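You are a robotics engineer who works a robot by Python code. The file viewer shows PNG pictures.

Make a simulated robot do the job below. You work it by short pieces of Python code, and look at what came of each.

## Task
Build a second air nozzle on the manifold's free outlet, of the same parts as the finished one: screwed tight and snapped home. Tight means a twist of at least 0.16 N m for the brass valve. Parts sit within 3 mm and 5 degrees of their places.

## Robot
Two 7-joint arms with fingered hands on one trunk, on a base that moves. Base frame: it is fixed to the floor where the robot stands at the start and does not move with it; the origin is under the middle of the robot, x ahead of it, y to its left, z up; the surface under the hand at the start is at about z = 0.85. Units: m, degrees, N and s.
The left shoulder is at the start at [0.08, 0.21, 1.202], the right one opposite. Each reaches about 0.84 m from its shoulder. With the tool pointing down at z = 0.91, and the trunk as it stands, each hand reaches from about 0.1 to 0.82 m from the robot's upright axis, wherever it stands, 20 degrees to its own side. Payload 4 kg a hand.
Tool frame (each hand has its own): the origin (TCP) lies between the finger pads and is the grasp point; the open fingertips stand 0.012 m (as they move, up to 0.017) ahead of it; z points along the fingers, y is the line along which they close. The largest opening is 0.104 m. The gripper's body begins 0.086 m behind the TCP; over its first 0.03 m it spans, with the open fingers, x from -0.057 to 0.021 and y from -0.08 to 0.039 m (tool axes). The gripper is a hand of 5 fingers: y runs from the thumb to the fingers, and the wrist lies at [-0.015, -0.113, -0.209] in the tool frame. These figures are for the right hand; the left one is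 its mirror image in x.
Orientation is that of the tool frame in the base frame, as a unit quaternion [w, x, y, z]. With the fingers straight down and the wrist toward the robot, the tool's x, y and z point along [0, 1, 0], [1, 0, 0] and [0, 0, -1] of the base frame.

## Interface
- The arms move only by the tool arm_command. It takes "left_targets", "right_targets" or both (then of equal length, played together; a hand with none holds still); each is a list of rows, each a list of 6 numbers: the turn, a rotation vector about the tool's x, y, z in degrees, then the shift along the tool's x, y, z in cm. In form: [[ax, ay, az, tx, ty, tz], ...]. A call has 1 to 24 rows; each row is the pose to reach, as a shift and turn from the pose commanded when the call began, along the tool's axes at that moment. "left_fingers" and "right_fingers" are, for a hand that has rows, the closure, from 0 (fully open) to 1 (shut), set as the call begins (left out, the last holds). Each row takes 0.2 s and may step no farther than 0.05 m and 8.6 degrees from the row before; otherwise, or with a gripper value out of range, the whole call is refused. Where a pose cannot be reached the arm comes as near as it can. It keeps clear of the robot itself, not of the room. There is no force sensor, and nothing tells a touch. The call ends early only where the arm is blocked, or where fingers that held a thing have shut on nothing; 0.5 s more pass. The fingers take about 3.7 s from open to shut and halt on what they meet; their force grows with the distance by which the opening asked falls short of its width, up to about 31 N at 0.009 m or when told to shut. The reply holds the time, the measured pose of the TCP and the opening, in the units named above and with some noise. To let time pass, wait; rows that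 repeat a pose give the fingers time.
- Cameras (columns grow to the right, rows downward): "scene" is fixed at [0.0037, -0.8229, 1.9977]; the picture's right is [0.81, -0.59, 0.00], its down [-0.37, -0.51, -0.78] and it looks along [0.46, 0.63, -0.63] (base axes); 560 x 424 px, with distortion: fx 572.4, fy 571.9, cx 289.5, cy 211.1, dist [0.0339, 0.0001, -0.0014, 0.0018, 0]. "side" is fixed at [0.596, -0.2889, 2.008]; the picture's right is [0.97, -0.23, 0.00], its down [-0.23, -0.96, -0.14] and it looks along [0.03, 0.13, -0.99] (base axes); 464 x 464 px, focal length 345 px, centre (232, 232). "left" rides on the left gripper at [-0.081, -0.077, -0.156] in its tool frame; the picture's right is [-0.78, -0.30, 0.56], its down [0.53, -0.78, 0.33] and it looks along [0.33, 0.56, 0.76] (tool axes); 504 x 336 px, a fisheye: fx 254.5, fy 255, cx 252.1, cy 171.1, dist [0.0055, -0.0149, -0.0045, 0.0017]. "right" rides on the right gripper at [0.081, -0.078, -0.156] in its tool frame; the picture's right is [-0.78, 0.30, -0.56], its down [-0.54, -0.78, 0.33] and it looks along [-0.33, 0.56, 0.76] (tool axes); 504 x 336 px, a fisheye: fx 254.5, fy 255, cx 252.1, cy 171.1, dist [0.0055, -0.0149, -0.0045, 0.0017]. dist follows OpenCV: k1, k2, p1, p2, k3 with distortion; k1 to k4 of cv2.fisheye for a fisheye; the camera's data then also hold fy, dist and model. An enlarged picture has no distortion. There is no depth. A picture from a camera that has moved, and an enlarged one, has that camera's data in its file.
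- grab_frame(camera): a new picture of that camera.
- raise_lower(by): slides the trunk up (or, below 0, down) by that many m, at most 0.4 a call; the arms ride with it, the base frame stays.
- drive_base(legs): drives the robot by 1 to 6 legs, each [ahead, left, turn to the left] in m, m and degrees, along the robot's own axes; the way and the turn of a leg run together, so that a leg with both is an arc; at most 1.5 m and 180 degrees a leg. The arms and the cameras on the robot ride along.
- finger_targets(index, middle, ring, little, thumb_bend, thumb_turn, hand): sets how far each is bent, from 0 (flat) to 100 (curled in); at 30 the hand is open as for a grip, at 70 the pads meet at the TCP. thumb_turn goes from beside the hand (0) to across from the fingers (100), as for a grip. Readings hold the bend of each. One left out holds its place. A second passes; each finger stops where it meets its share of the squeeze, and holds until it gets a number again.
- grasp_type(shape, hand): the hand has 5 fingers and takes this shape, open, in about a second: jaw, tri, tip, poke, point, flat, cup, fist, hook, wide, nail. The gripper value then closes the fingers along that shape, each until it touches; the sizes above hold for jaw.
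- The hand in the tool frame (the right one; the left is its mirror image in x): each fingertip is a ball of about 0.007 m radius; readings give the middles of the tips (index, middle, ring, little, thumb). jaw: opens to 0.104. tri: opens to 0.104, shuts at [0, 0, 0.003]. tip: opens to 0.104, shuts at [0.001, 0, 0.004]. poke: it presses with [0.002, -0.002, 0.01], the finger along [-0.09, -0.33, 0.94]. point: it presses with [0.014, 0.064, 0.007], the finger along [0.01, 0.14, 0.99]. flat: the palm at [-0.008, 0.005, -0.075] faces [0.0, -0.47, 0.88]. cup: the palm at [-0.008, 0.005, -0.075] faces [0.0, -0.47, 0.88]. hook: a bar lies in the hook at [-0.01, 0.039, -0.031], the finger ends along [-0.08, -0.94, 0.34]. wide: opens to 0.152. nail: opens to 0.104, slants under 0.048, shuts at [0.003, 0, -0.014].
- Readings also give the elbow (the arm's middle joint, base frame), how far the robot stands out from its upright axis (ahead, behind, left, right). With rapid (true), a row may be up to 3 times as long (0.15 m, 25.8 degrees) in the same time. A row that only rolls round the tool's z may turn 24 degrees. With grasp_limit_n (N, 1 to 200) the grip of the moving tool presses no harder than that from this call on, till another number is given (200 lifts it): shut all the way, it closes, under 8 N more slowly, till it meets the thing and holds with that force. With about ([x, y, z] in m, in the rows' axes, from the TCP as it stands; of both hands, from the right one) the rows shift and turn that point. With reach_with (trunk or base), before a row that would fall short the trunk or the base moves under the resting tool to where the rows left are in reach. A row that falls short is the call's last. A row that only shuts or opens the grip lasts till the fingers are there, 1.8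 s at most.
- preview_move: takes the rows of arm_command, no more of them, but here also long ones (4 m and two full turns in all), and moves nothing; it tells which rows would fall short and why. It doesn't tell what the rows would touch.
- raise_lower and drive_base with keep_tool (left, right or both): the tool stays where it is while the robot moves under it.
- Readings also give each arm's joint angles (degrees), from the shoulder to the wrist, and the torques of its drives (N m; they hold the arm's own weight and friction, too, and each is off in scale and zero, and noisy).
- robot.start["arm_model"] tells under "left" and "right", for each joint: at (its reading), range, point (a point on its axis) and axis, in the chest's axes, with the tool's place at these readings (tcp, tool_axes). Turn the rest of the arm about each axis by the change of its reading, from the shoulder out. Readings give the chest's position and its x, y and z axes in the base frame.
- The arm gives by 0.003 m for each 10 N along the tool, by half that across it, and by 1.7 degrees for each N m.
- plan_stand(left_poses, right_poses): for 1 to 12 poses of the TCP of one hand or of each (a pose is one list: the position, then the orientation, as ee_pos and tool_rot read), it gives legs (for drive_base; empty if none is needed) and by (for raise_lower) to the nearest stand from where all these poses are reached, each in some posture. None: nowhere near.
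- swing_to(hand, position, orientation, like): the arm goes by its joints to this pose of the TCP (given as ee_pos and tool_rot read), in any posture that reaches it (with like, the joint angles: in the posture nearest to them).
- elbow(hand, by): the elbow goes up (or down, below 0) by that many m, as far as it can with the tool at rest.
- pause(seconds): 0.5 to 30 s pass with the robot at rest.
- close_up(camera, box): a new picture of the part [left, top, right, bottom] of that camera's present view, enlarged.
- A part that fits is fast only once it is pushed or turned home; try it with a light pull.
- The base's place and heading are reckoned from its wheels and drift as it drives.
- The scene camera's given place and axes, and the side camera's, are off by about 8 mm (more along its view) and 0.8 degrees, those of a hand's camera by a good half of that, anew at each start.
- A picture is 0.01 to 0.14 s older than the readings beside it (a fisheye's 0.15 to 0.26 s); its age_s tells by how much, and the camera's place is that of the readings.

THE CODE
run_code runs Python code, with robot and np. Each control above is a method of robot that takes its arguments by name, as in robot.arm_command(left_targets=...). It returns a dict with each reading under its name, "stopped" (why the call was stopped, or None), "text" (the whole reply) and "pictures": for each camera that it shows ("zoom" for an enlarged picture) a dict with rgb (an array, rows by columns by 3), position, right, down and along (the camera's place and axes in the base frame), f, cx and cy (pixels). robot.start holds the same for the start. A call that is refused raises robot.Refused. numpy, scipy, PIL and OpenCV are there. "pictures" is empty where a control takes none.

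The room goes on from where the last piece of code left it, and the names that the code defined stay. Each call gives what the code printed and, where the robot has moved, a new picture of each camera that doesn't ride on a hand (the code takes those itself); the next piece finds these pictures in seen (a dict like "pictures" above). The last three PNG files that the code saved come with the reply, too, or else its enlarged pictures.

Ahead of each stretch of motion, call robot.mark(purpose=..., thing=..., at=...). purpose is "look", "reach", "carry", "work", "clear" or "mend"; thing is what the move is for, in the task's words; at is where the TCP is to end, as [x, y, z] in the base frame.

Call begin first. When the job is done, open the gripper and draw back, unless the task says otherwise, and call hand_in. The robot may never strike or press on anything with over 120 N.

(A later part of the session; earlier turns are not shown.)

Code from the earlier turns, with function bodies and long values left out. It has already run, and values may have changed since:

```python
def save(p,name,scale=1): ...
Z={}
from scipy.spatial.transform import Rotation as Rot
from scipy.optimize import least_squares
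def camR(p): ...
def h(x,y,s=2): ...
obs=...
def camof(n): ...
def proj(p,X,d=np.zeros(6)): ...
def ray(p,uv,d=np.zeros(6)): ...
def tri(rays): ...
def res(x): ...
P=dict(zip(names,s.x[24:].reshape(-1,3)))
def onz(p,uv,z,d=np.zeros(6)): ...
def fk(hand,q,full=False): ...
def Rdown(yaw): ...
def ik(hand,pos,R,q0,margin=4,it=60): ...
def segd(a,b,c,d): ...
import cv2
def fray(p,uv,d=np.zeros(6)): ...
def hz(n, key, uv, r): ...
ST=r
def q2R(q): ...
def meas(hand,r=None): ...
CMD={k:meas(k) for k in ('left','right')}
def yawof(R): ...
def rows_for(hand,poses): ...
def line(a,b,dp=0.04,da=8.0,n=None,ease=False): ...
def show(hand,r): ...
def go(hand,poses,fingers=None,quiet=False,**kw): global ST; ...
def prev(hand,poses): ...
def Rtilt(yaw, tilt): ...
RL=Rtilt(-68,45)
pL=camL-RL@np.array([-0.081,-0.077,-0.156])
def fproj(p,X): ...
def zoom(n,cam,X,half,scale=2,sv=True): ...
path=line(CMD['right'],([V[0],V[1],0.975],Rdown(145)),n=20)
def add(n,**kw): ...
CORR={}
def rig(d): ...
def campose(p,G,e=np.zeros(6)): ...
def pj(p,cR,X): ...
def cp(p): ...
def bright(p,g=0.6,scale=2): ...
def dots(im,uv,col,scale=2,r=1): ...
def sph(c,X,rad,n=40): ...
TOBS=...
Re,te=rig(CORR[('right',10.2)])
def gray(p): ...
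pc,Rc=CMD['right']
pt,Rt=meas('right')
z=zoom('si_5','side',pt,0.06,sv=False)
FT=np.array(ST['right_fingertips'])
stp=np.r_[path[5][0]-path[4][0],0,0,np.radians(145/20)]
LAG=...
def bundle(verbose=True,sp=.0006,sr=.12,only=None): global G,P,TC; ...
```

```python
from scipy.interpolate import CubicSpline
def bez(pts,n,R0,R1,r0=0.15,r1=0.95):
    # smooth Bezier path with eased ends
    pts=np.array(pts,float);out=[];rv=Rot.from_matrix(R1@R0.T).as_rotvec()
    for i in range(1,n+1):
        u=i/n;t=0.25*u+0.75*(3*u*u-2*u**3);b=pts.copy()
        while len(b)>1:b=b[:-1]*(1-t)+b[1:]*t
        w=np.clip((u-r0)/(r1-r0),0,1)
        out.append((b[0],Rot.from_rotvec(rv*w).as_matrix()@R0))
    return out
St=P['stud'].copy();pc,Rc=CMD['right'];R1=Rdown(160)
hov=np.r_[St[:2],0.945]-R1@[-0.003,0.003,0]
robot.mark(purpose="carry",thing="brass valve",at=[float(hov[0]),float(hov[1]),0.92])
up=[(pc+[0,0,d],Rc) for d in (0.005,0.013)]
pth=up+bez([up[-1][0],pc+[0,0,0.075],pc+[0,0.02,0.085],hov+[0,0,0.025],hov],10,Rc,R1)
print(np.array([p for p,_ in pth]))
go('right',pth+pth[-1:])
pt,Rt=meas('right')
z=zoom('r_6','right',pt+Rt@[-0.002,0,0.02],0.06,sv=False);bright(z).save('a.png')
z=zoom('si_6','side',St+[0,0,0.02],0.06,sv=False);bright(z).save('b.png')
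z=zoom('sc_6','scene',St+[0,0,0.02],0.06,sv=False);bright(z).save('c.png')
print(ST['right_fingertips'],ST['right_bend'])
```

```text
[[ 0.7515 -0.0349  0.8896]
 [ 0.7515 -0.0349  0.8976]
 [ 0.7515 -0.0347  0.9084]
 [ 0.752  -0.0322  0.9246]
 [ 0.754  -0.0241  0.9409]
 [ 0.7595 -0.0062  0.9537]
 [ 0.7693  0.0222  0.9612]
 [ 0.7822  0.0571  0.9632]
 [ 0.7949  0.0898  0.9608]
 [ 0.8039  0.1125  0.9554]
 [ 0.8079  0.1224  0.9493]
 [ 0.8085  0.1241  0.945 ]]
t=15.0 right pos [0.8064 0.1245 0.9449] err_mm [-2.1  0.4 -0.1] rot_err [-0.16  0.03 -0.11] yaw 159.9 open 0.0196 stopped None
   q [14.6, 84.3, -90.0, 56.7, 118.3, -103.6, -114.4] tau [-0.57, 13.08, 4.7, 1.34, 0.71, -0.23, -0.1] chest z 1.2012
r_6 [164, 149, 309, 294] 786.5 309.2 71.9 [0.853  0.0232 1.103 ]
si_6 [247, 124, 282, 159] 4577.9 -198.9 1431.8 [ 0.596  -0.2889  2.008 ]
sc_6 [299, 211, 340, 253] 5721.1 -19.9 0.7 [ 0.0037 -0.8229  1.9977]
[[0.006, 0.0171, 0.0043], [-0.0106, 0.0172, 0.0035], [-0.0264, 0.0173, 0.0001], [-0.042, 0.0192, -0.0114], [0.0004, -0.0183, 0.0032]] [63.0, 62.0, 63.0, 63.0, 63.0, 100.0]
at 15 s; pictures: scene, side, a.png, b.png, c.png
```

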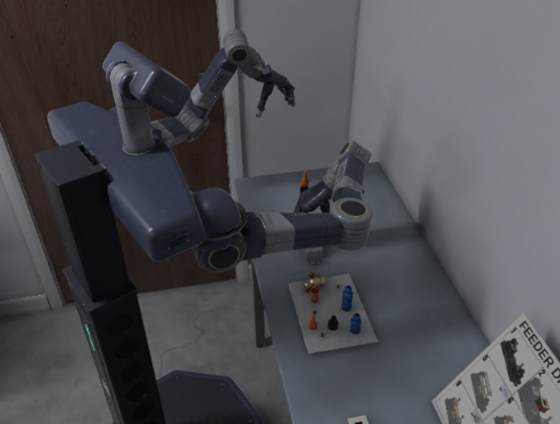

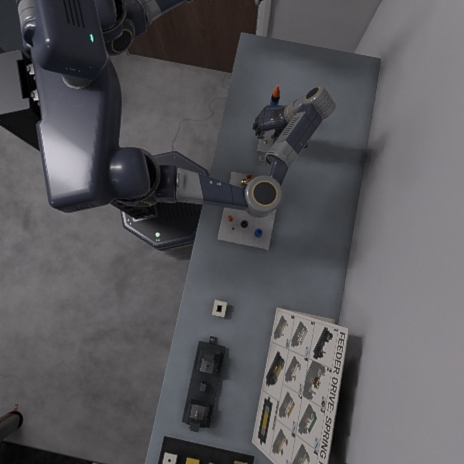

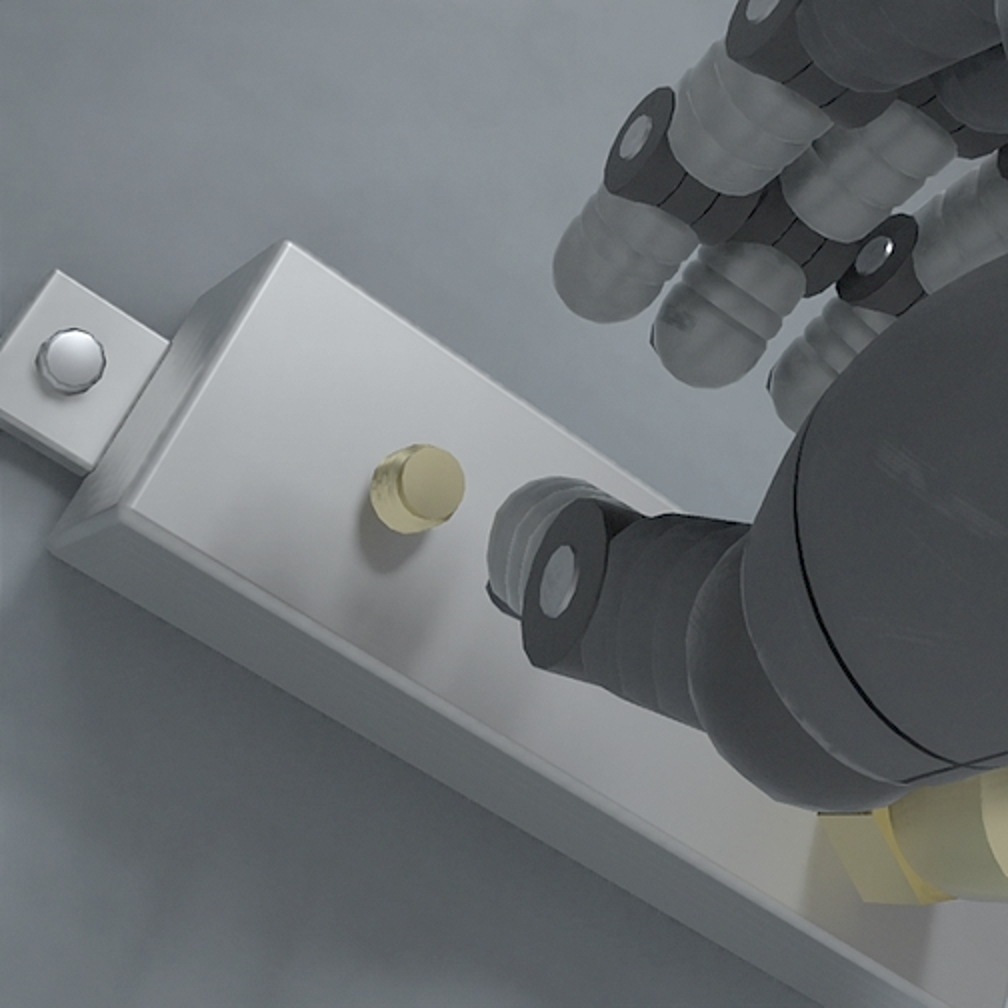

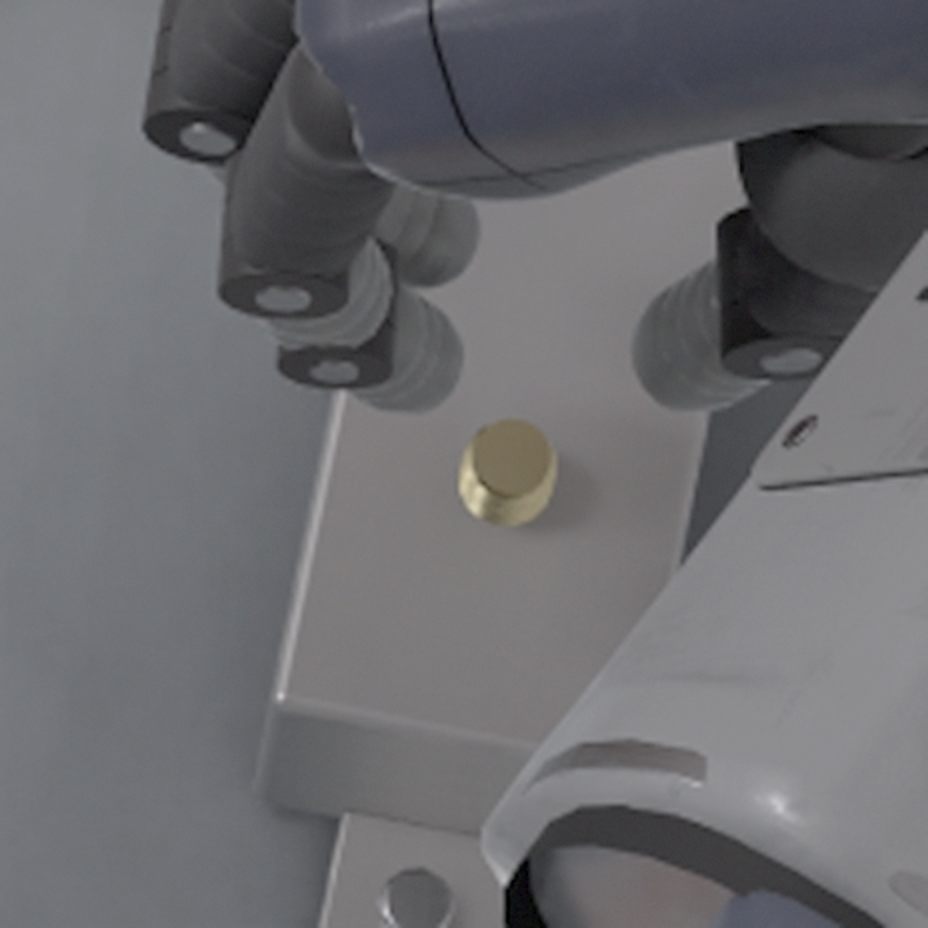

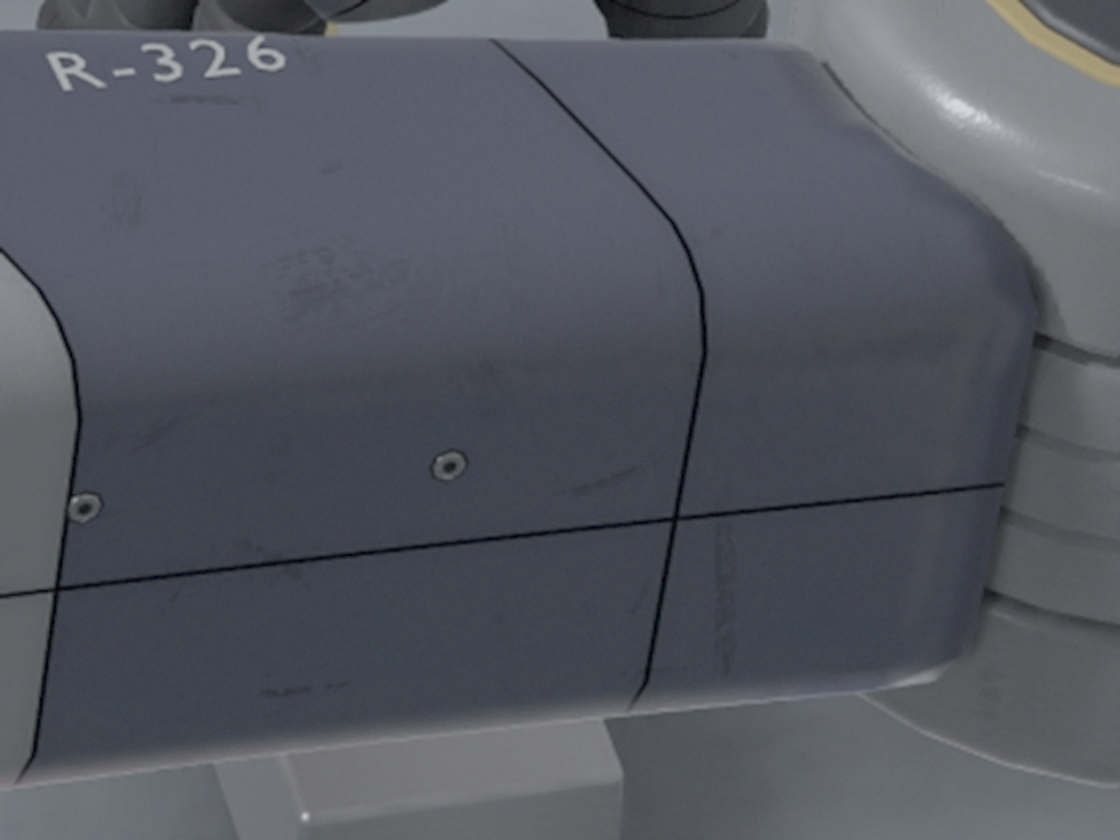

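```python
X=[0.705,0.005,0.875]
z=zoom('r_7','right',X,0.05,sv=False);bright(z).save('a.png')
z=zoom('si_7','side',X,0.06,sv=False);bright(z).save('b.png')
z=zoom('sc_7','scene',X,0.06,sv=False);bright(z).save('c.png')
```

```text
r_7 [66, 61, 159, 154] 834.9 824.0 524.5 [0.853  0.0232 1.103 ]
si_7 [225, 169, 261, 204] 4450.7 90.2 818.4 [ 0.596  -0.2889  2.008 ]
sc_7 [296, 260, 340, 304] 5454.8 8.5 -466.2 [ 0.0037 -0.8229  1.9977]
at 15 s; pictures: a.png, b.png, c.png
```

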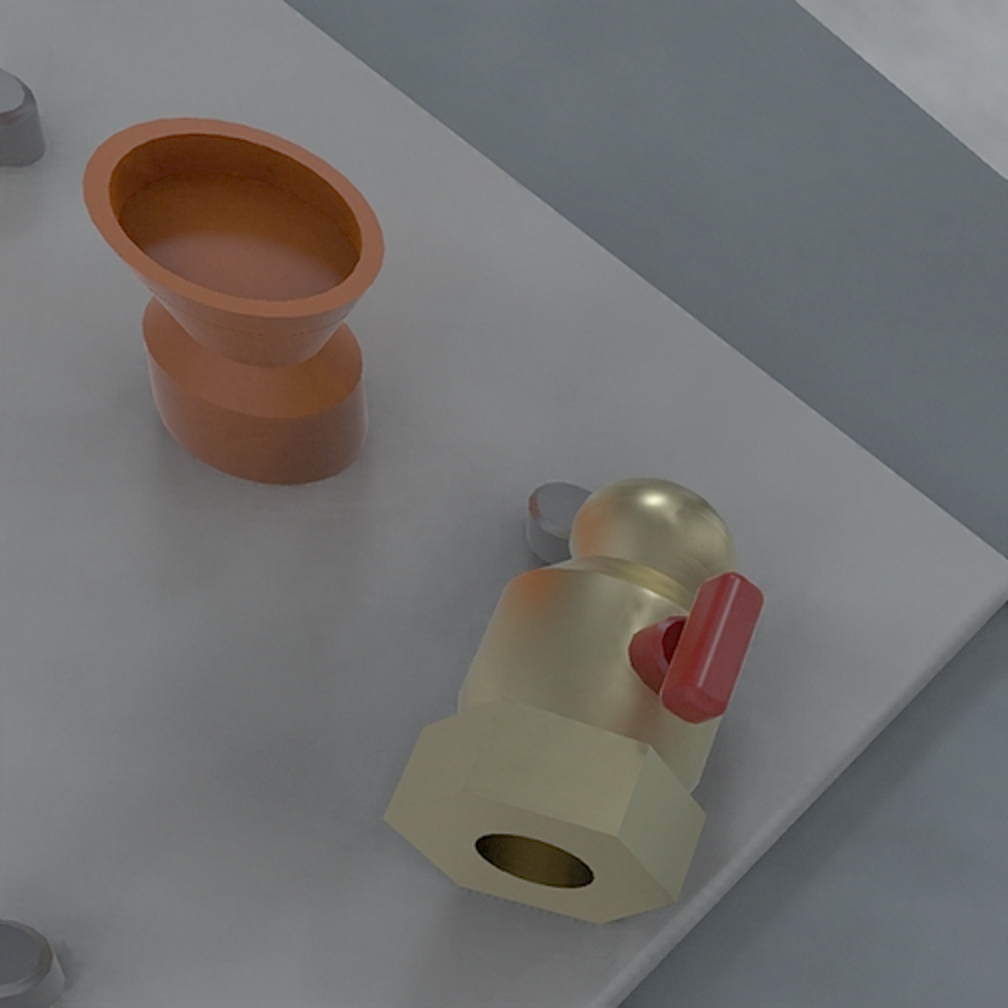

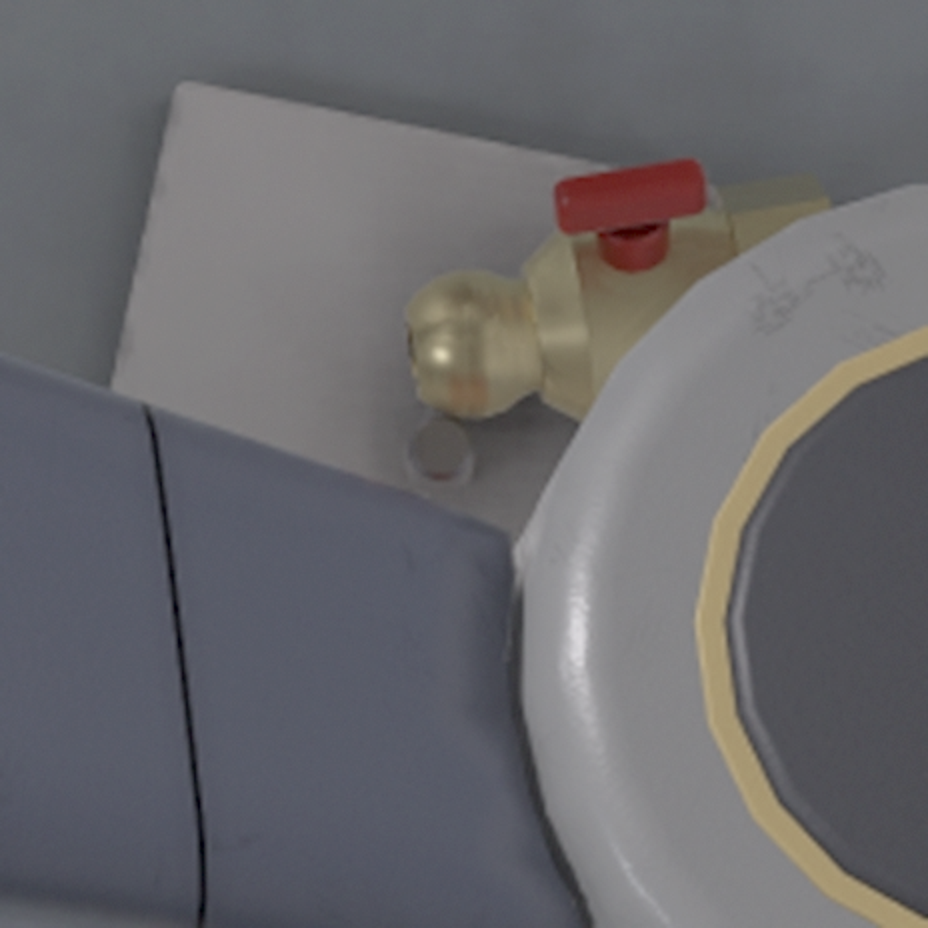

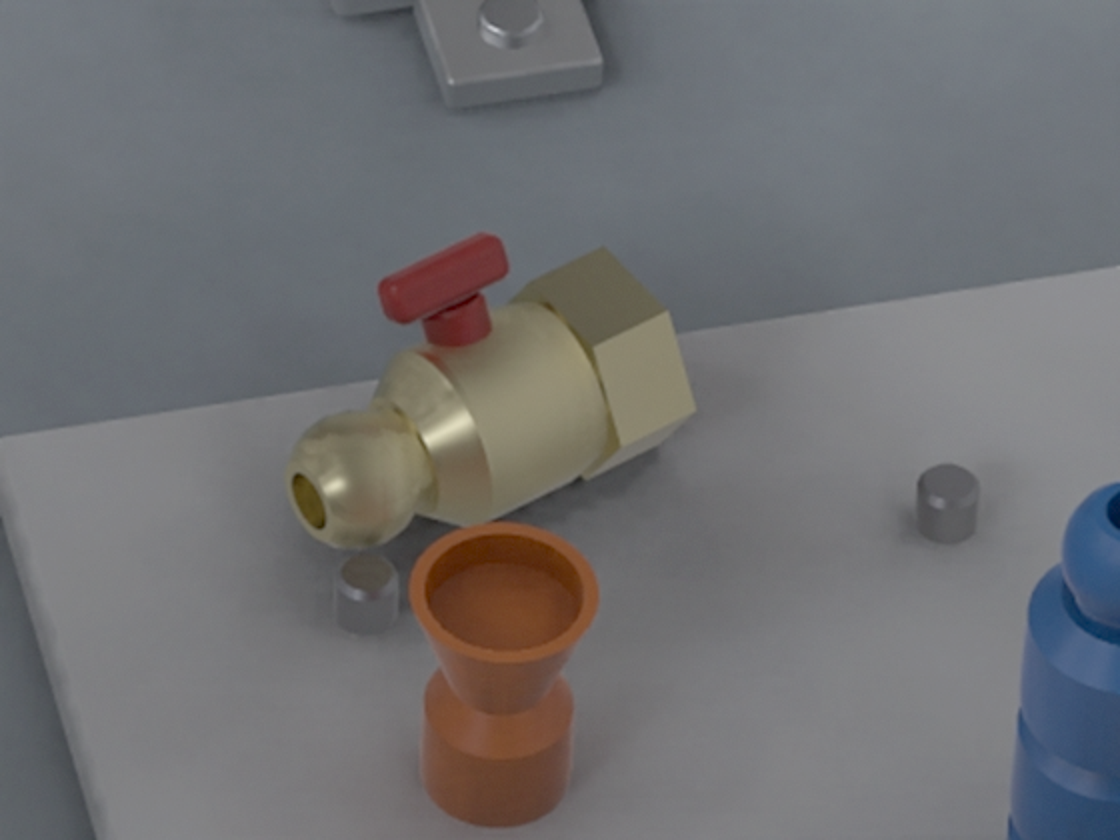

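```python
FT=np.array(ST['right_fingertips'])
add('r_6',stud=(433,483),mmm=(289,243),mpm=(131,510),bolt=(75,358))
add('si_6',stud=(511,458),mmm=(281,697),bolt=(417,897))
add('r_7',funnel=(236,215),peg4=(566,507))
add('si_7',tmp=(180,83),peg4=(440,449))
add('sc_7',funnel=(504,591),peg4=(367,575),peg=(949,484),bolt=(512,15))
TOBS+=[('r_6',FT[0],h(607,267)),('r_6',FT[1],h(706,335)),('r_6',FT[4],h(552,541)),('si_6',FT[0],h(403,352)),('si_6',FT[1],h(420,228)),('si_6',FT[4],h(694,350))]
bundle(only=['stud','funnel','peg4','tmp','tpp','mmm','blue3','orange','black'])
def ray2(n,uv):
    p=Z[n];c,R=cp(p);uv=h(*uv);v=R@np.array([(uv[0]-p['cx'])/p['f'],(uv[1]-p['cy'])/p['f'],1]);return c,v/np.linalg.norm(v)
def T3(**kw):
    rs=[ray2(n,uv) for n,uv in kw.items()];X=tri(rs)
    return X,[round(1000*float(np.linalg.norm(np.cross(X-c,v))),1) for c,v in rs]
ball,e=T3(r_7=(652,545),si_7=(472,345),sc_7=(355,479));print('ball',ball,e)
hA,e=T3(r_7=(618,838),sc_7=(605,248));print('hex corner handle',hA,e)
hB,e=T3(r_7=(465,797),sc_7=(667,310));print('hex corner 2',hB,e)
hC,e=T3(r_7=(385,819),sc_7=(695,408));print('hex corner 3',hC,e)
bot=hA+hC-hB;print('bottom',bot,np.linalg.norm(ball-bot),(ball-bot)/np.linalg.norm(ball-bot))
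print('handle',T3(r_7=(712,640),si_7=(630,195),sc_7=(443,275)))
def tool_true(t=None):
    Re,te=rig(TC.get(('right',t or ST['t']),np.zeros(6)));p,R=meas('right');return p+te,Re@R
pt,Rt=tool_true()
for nm,a,b in [('thumb IP screw',(559,580),(790,358)),('index DIP screw',(636,137),(335,371)),('index PIP screw',(760,3),(284,298))]:
    X,e=T3(r_6=a,si_6=b);print(nm,Rt.T@(X-pt),e)
z=zoom('l_6','left',pt+[0,0,0.04],0.08,sv=False);bright(z).save('a.png')
z=zoom('sc_l','scene',meas('left')[0]+[-0.03,0,0.06],0.14,sv=False);bright(z).save('b.png')
```

```text
rms 0.786447827188996 max 3.3413256385788754 tips [-0.1 -1.4 -0.5 -0.3 -1.2 -0.6 -0.7 -0.9 -0.5  0.4 -0.3  0.4  0.7  0.5  0.9  1.4 -0.1  1.2  1.9  2.3 -0.5  0.1  0.1 -0.3 -0.9 -1.  -0.  -1.6 -0.4
  0.3 -0.4  1.2 -0.5  0.2  0.1  0.1] lag [-0.0005 -0.0178  0.4575  0.4171  0.2441]
left [-2.1123  2.3111  2.676 ] [-0.1396 -0.6184  0.1179]
right [-2.8814  2.3097  8.1925] [-0.7262  0.0862  0.0743]
odo [ 0.0007 -0.0023  0.0019]
('left', 0.0) [0.1  0.05 0.08] [-0.   -0.01  0.03]
('left', 3.0) [-0.09  0.09 -0.14] [ 0.06 -0.02 -0.02]
('right', 0.0) [-0.23 -0.12 -0.14] [-0.04  0.12  0.01]
('right', 3.0) [-0.03 -0.06  0.43] [ 0.04 -0.13  0.09]
('right', 6.4) [ 0.27 -0.64 -1.05] [-0.12 -0.03  0.  ]
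('right', 8.6) [0.37 1.14 0.14] [-0.03 -0.01 -0.06]
('right', 10.2) [-0.37 -0.88  0.04] [ 0.05 -0.02  0.  ]
('right', 11.5) [0.19 0.21 0.04] [-0.01  0.01  0.01]
('right', 15.0) [-0.35  0.24  0.42] [ 0.02  0.07 -0.16]
stud [0.8071 0.128  0.8936] [0.6 0.8 1. ]
blue3 [ 0.7425 -0.1004  0.9365] [0.4 0.4 0.9]
black [ 0.6741 -0.1272  0.8972] [0.5 0.4 1. ]
orange [ 0.6326 -0.0986  0.9038] [0.5 0.5 1. ]
tpp [ 0.8315 -0.0099  0.8568] [0.6 0.7 1.2]
tmp [0.6735 0.0609 0.857 ] [0.5 0.6 1.1]
mmm [0.7727 0.1069 0.8842] [0.5 0.7 1. ]
funnel [ 0.6919 -0.0318  0.8938] [0.4 0.5 1. ]
peg4 [0.6958 0.0024 0.8652] [0.4 0.5 1. ]
ball [0.702  0.0133 0.8719] [0.2, 0.3, 0.2]
hex corner handle [0.7509 0.0191 0.8839] [0.1, 0.1]
hex corner 2 [0.7504 0.004  0.8839] [0.2, 0.2]
hex corner 3 [ 0.7497 -0.0039  0.8713] [0.1, 0.1]
bottom [0.7502 0.0111 0.8713] 0.04825607638071669 [-0.9989  0.0458  0.0129]
handle (array([0.7248, 0.0232, 0.8906]), [0.1, 0.2, 0.2])
thumb IP screw [ 0.0082 -0.0285 -0.0164] [0.1, 0.1]
index DIP screw [ 0.014   0.0251 -0.0099] [0.4, 0.4]
index PIP screw [ 0.0158  0.0326 -0.0327] [0.1, 0.1]
l_6 [468, 123, 504, 225] 774.7 -817.5 236.6 [0.8078 0.3289 1.3259]
sc_l [226, 42, 322, 138] 2516.5 348.1 741.0 [ 0.0037 -0.8229  1.9977]
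at 15 s; pictures: a.png, b.png
```

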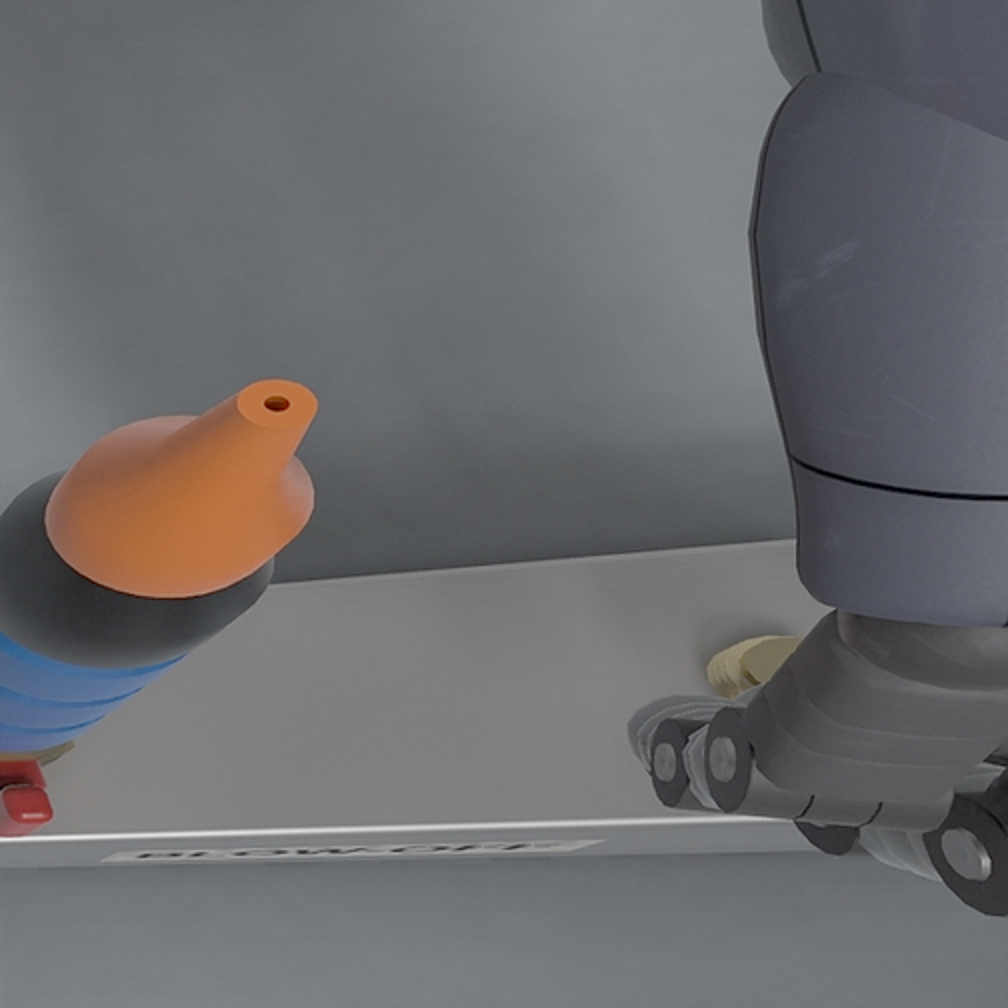

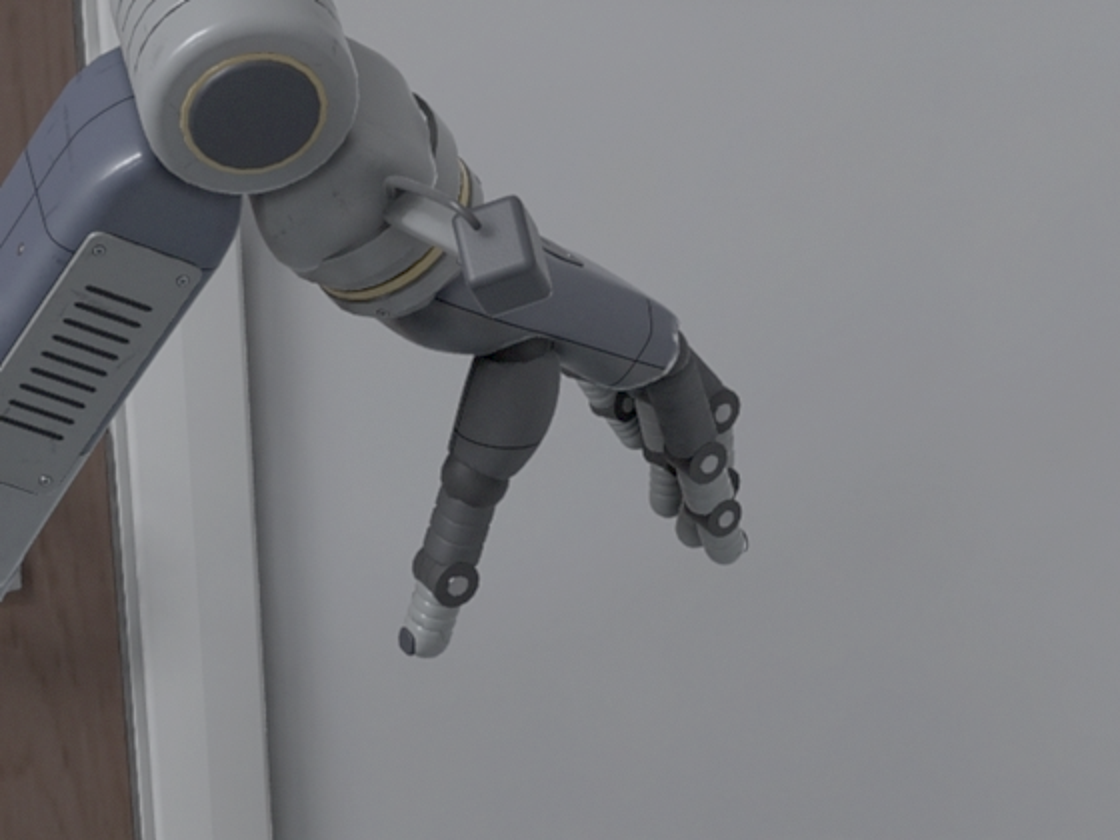

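```python
def Rlean(yaw,th): # th>0: index side low, the hand leans toward tool +x
    return Rdown(yaw)@Rot.from_euler('y',-th,degrees=True).as_matrix()
ax=(ball-bot);ax[2]=0;ax/=np.linalg.norm(ax);az0=np.degrees(np.arctan2(ax[1],ax[0]));print(az0)
g1=bot+ax*0.0175
for y2 in (55,62):
    R2=Rlean(y2,50);print(R2[:,2],R2[:,0])
    g2=np.array([0.736,0.015,0.872])
    prev('right',[(g1+[0,0,0.07],Rdown(az0-90)),(g1,Rdown(az0-90)),(g2,Rdown(y2)),(g2,Rlean(y2,25)),(g2,R2),(g2+[0,0,0.04],Rlean(y2,5)),(np.array([0.745,-0.005,0.882]),Rlean(y2,-40))])
    q=np.array(ST['right_joint angles']);cb=np.array(ST['chest position'])
    for R in [Rdown(120),Rdown(88),Rdown(y2),Rlean(y2,25),R2,Rlean(y2,0),Rlean(y2,-40)]:
        q,e=ik('right',g2-cb,R,q,it=30);print(q.round(0),round(e,4),(fk('right',q,True)[2][[3,5]]+cb).round(3).tolist())
```

```text
177.373148879877
[ 0.6275 -0.4394 -0.6428] [-0.5265  0.3687 -0.766 ]
every row is in reach
right fingertips at the last pose, as now bent (base frame): [[0.748, 0.013, 0.883], [0.758, 0.006, 0.872], [0.771, -0.003, 0.865], [0.787, -0.012, 0.865], [0.732, -0.018, 0.88]]
[ 54.  71. -96.  88. 108. -82. -89.] 0.0 [[0.572, -0.264, 1.105], [0.806, -0.076, 1.081]]
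[ 68.  65. -96. 100.  96. -68. -61.] 0.0 [[0.508, -0.282, 1.079], [0.747, -0.099, 1.081]]
[  78.   62. -102.  114.   72.  -56.  -20.] 0.0 [[0.46, -0.287, 1.067], [0.683, -0.086, 1.081]]
[  82.   60. -118.  127.   26.  -51.   -1.] 0.0 [[0.445, -0.286, 1.062], [0.61, -0.035, 1.068]]
[  75.   60. -141.  129.  -27.  -63.   25.] 0.0 [[0.482, -0.281, 1.063], [0.548, 0.009, 1.018]]
[  68.   88. -118.  114.   84.  -29.  -11.] 0.0 [[0.518, -0.306, 1.202], [0.683, -0.086, 1.081]]
[ 66.  62. -95.  80. 116. -75. -35.] 0.0 [[0.513, -0.271, 1.061], [0.791, -0.162, 1.023]]
[ 0.6764 -0.3596 -0.6428] [-0.5675  0.3018 -0.766 ]
every row is in reach
right fingertips at the last pose, as now bent (base frame): [[0.746, 0.014, 0.883], [0.757, 0.008, 0.872], [0.77, 0.001, 0.865], [0.788, -0.007, 0.865], [0.734, -0.02, 0.88]]
[ 54.  71. -96.  88. 108. -82. -89.] 0.0 [[0.572, -0.264, 1.105], [0.806, -0.076, 1.081]]
[ 68.  65. -96. 100.  96. -68. -61.] 0.0 [[0.508, -0.282, 1.079], [0.747, -0.099, 1.081]]
[  77.   62. -100.  111.   78.  -58.  -30.] 0.0 [[0.466, -0.286, 1.066], [0.696, -0.092, 1.081]]
[  84.   62. -117.  126.   36.  -46.  -14.] 0.0 [[0.436, -0.29, 1.068], [0.617, -0.05, 1.068]]
[  81.   63. -141.  129.  -27.  -50.   20.] 0.0 [[0.454, -0.293, 1.077], [0.55, -0.014, 1.018]]
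[  46.  113. -143.  111.   27.    9.   61.] 0.0098 [[0.6, -0.225, 1.334], [0.698, -0.089, 1.084]]
[  54.   84. -121.   76.  -28.   63.  123.] 0.0 [[0.586, -0.273, 1.181], [0.812, -0.154, 1.023]]
at 15 s; pictures: scene, side
```

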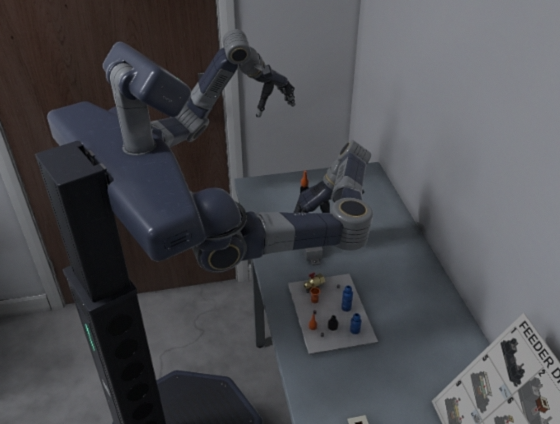

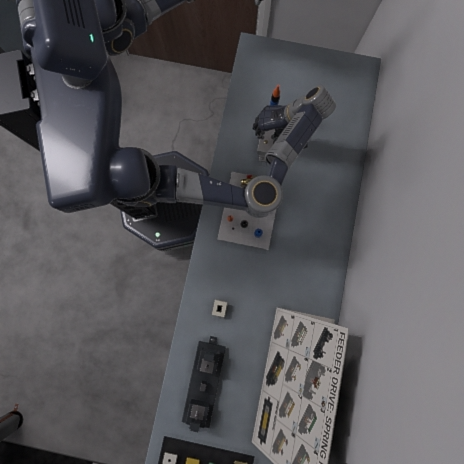

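```python
robot.mark(purpose="look",thing="manifold's free outlet and brass valve",at=[float(v) for v in pL])
pth=line(CMD['left'],(pL,RL),ease=True)
go('left',pth)
robot.mark(purpose="mend",thing="brass valve",at=[float(v) for v in g1])
ST=robot.grasp_type(shape='tri',hand='right');print(ST['text'])
r=robot.grab_frame(camera='left');bright(r['pictures']['left']).save('l.png')
z=zoom('l_8','left',[0.78,0.09,0.9],0.09,sv=False);bright(z).save('a.png')
z=zoom('l_8b','left',[0.84,0.21,0.97],0.11,sv=False);bright(z).save('b.png')
```

```text
t=19.0 left pos [0.8159 0.379  0.986 ] err_mm [-0.9  1.4  1.9] rot_err [-0.24 -0.26 -0.2 ] yaw -68.3 open 0.1036 stopped None
   q [54.0, 27.0, -30.6, 88.0, 96.9, -91.9, -69.4] tau [-0.77, 7.81, 2.55, 5.28, 1.31, 0.67, -0.14] chest z 1.2028
t: 19.9
left_ee_pos: [0.8162, 0.3794, 0.9858]
left_tool_rot: [0.378, 0.906, 0.175, 0.074]
left_opening: 0.1036
left_shape: jaw
left_bend: [30.0, 30.0, 30.0, 30.0, 30.0, 97.0]
left_fingertips: [[-0.0057, 0.0573, 0.0035], [0.0112, 0.0592, 0.0047], [0.0279, 0.0612, 0.0008], [0.0428, 0.0568, -0.0195], [0.0006, -0.0587, 0.0017]]
left_joint angles: [54.0, 27.0, -30.6, 87.9, 96.9, -91.9, -69.5]
left_joint torques: [-1.0, 7.64, 2.31, 5.73, 1.3, 0.71, -0.11]
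left_elbow: [0.4848, 0.5033, 0.9271]
right_ee_pos: [0.8063, 0.1246, 0.945]
right_tool_rot: [-0.002, -0.573, 0.82, -0.001]
right_opening: 0.0964
right_shape: tri
right_bend: [32.0, 31.0, 93.0, 93.0, 35.0, 98.0]
right_fingertips: [[0.0077, 0.0562, 0.0038], [-0.0095, 0.0588, 0.0042], [-0.0257, -0.008, -0.0507], [-0.0355, -0.0087, -0.0571], [0.0, -0.0589, 0.0024]]
right_joint angles: [14.5, 84.1, -90.1, 56.4, 118.2, -103.5, -114.6]
right_joint torques: [-0.58, 13.36, 4.56, 0.95, 0.74, -0.21, -0.06]
right_elbow: [0.7073, -0.1172, 1.1736]
trunk travel left (down, up): [-0.577, 0.263]
robot x, y, heading: [0.3426, 0.1878, 0.1]
stands out: [0.637, 0.27, 0.459, 0.369]
chest position: [0.3448, 0.1884, 1.2028]
chest axes: [[1.0, 0.0024, -0.0028], [-0.0024, 1.0, -0.0005], [0.0028, 0.0005, 1.0]]
l_8 [325, 87, 428, 190] 874.5 -258.1 394.7 [0.6795 0.5014 1.0387]
l_8b [224, 67, 389, 232] 666.5 78.1 323.3 [0.6795 0.5014 1.0387]
at 24 s; pictures: scene, side, l.png, a.png, b.png
```

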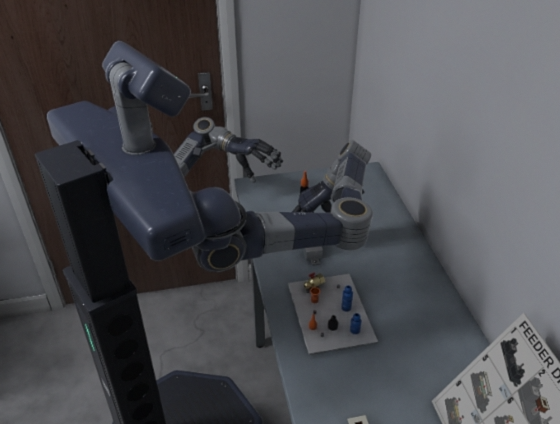

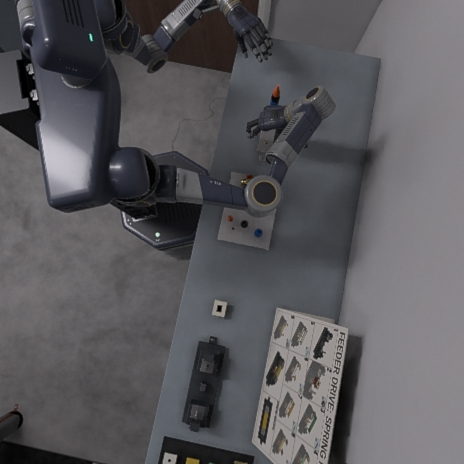

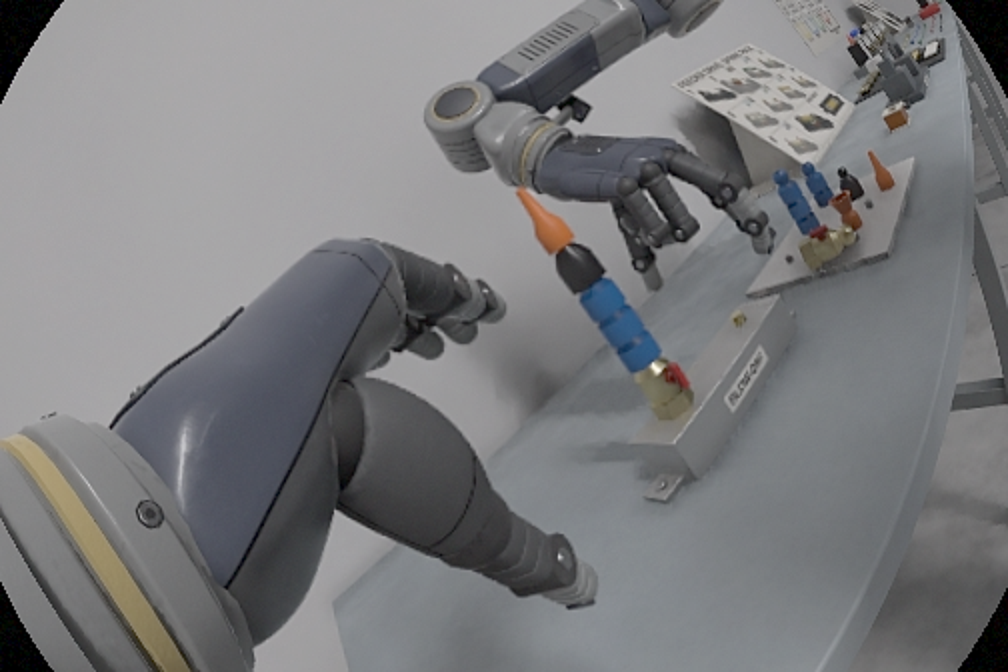

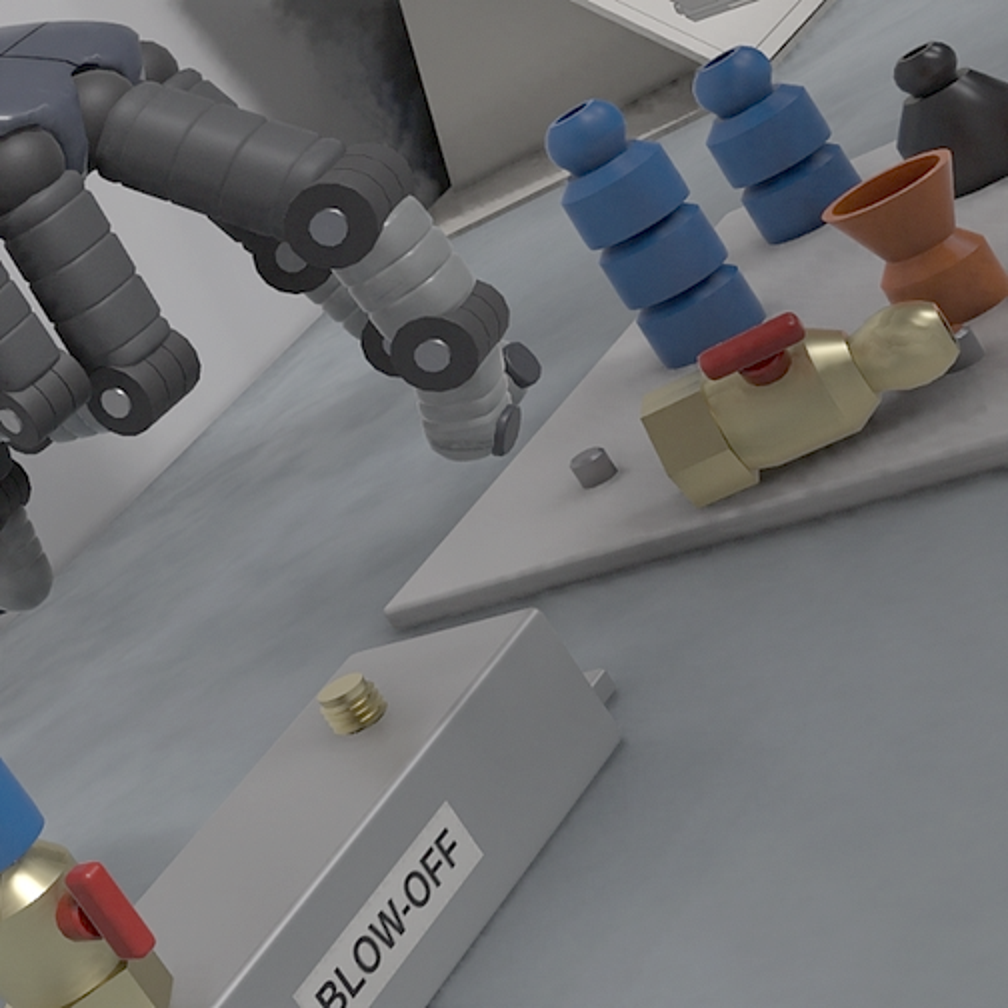

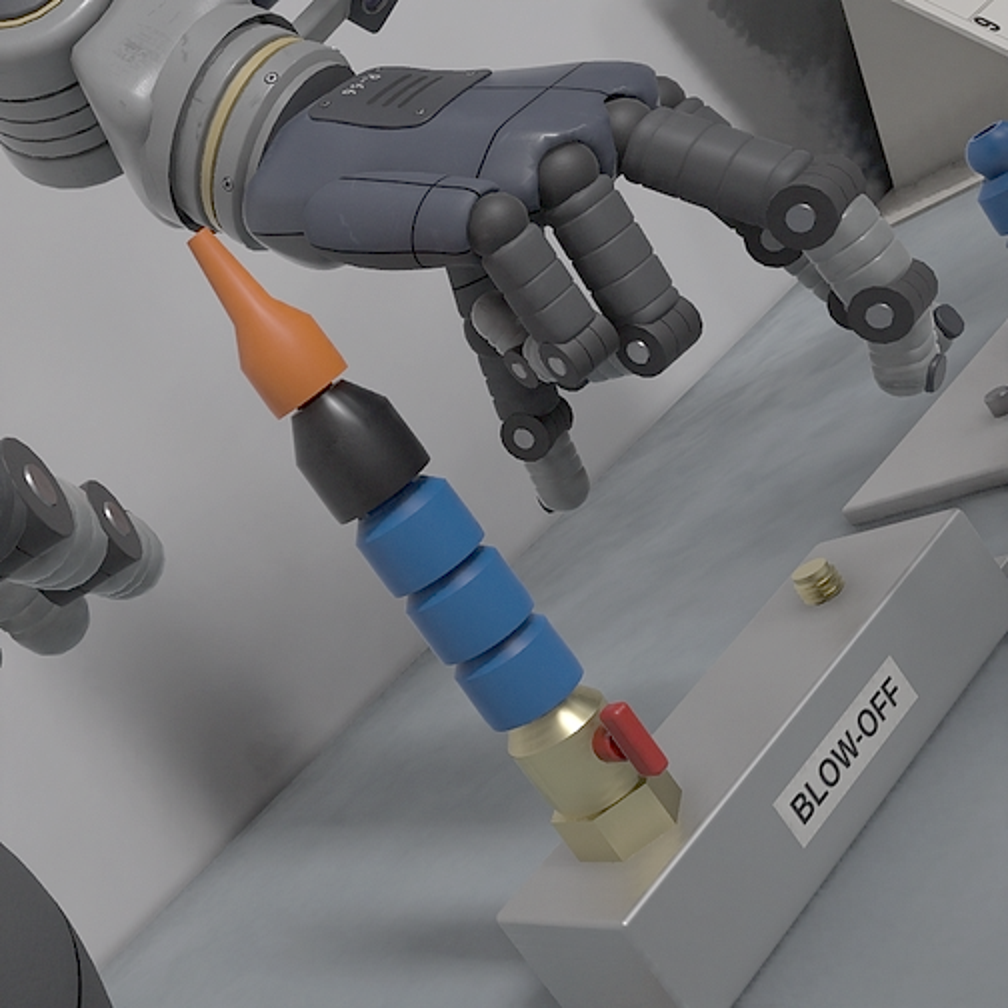

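```python
FT=np.array(ST['right_fingertips'])
add('l_8',stud=(341,686),mmm=(536,609),tpp=(387,609),peg=(586,456),funnel=(886,184),blue3=(572,113),blue2=(723,58),black=(914,55))
add('l_8b',stud=(810,568),ftip=(198,236),mmp=(627,923),mmm=(958,510),tpp=(843,513))
bundle(only=['stud','funnel','peg4','tmp','tpp','mmm','mpm','mmp','ftip','blue3','orange','black'])
def upright(n,X,half,N=504,name=None,g=0.7):
    # the picture re-projected to a level camera that looks at X
    p=Z[n];c,R=cp(p);a=np.asarray(X,float)-c;L=np.linalg.norm(a);a/=L
    rt=np.cross(a,[0,0,1.]);rt/=np.linalg.norm(rt);dn=np.cross(a,rt);Rv=np.array([rt,dn,a]).T;f=N/2/half*L
    Kv=np.array([[f,0,(N-1)/2],[0,f,(N-1)/2],[0,0,1]]);K=np.array([[p['f'],0,p['cx']],[0,p['f'],p['cy']],[0,0,1]])
    Hm=Kv@Rv.T@R@np.linalg.inv(K)
    q=dict(p);q.update(rgb=cv2.warpPerspective(np.asarray(p['rgb']).astype('uint8'),Hm,(N,N),flags=cv2.INTER_CUBIC),f=f,cx=(N-1)/2,cy=(N-1)/2,pose=(c,Rv))
    Z[n+'u']=q
    if name: bright(q,g).save(name)
    return q
pt,Rt=meas('right')
zoom('l_9','left',pt+[0,0,0.04],0.07,sv=False);upright('l_9',pt+[0,0,0.04],0.08,name='a.png')
z=zoom('r_9','right',pt+Rt@[-0.002,0,-0.02],0.07,sv=False);bright(z).save('b.png')
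zoom('l_10','left',[0.725,0.012,0.88],0.05,sv=False);upright('l_10',[0.725,0.012,0.88],0.05,name='c.png');
```

```text
rms 0.818639014985667 max 3.4623862892583666 tips [-0.1 -1.4 -0.5 -0.4 -1.2 -0.7 -0.7 -1.  -0.5  0.4 -0.4  0.3  0.7  0.4  0.9  1.4 -0.1  1.1  2.   2.3 -0.5  0.2  0.1 -0.4 -0.9 -1.1  0.  -1.6 -0.4
  0.3 -0.6  1.2 -0.7  0.3 -0.1  0.1] lag [ 0.0016 -0.0179  0.4629  0.4487  0.2142]
left [-2.2825  2.2572  2.8209] [ 0.0028 -0.5847  0.0818]
right [-2.9675  2.3209  8.1752] [-0.737   0.1139  0.1179]
odo [ 0.0005 -0.002   0.0015]
('left', 0.0) [ 0.12  0.09 -0.17] [0.06 0.03 0.03]
('left', 3.0) [-0.2   0.29  0.05] [ 0.04  0.06 -0.06]
('left', 19.9) [-0.21 -0.11  0.11] [-0.17  0.01 -0.02]
('right', 0.0) [-0.25 -0.16 -0.15] [-0.03  0.12  0.01]
('right', 3.0) [-0.06 -0.02  0.4 ] [ 0.06 -0.13  0.07]
('right', 6.4) [ 0.25 -0.68 -1.12] [-0.1  -0.03  0.  ]
('right', 8.6) [0.47 1.14 0.14] [-0.02 -0.02 -0.06]
('right', 10.2) [-0.28 -0.9   0.04] [ 0.05 -0.03  0.  ]
('right', 11.5) [0.26 0.23 0.03] [-0.01  0.01  0.01]
('right', 15.0) [-0.21  0.13  0.46] [ 0.02  0.06 -0.15]
stud [0.8074 0.1277 0.8941] [0.4 0.6 0.8]
ftip [0.8488 0.2196 1.0666] [0.5 0.8 0.9]
blue3 [ 0.7426 -0.1005  0.9365] [0.4 0.4 0.8]
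black [ 0.6742 -0.1271  0.8971] [0.5 0.4 0.8]
orange [ 0.6327 -0.0985  0.9039] [0.5 0.4 0.8]
tpp [ 0.8314 -0.0101  0.857 ] [0.4 0.5 0.9]
tmp [0.6738 0.0609 0.8571] [0.4 0.5 0.9]
mmm [0.7729 0.1067 0.8845] [0.4 0.5 0.8]
mpm [0.8145 0.0878 0.8846] [0.4 0.6 0.9]
mmp [0.841  0.259  0.8841] [0.6 0.8 0.9]
funnel [ 0.6921 -0.0318  0.8939] [0.4 0.4 0.8]
peg4 [0.6959 0.0024 0.8654] [0.4 0.4 0.8]
l_9 [289, 65, 378, 154] 1168.1 -171.2 575.2 [0.6795 0.5014 1.0387]
r_9 [166, 111, 365, 311] 541.1 213.5 141.9 [0.8529 0.0233 1.1031]
l_10 [382, 94, 431, 143] 1556.8 -875.8 643.1 [0.6795 0.5014 1.0387]
at 31 s; pictures: a.png, b.png, c.png
```

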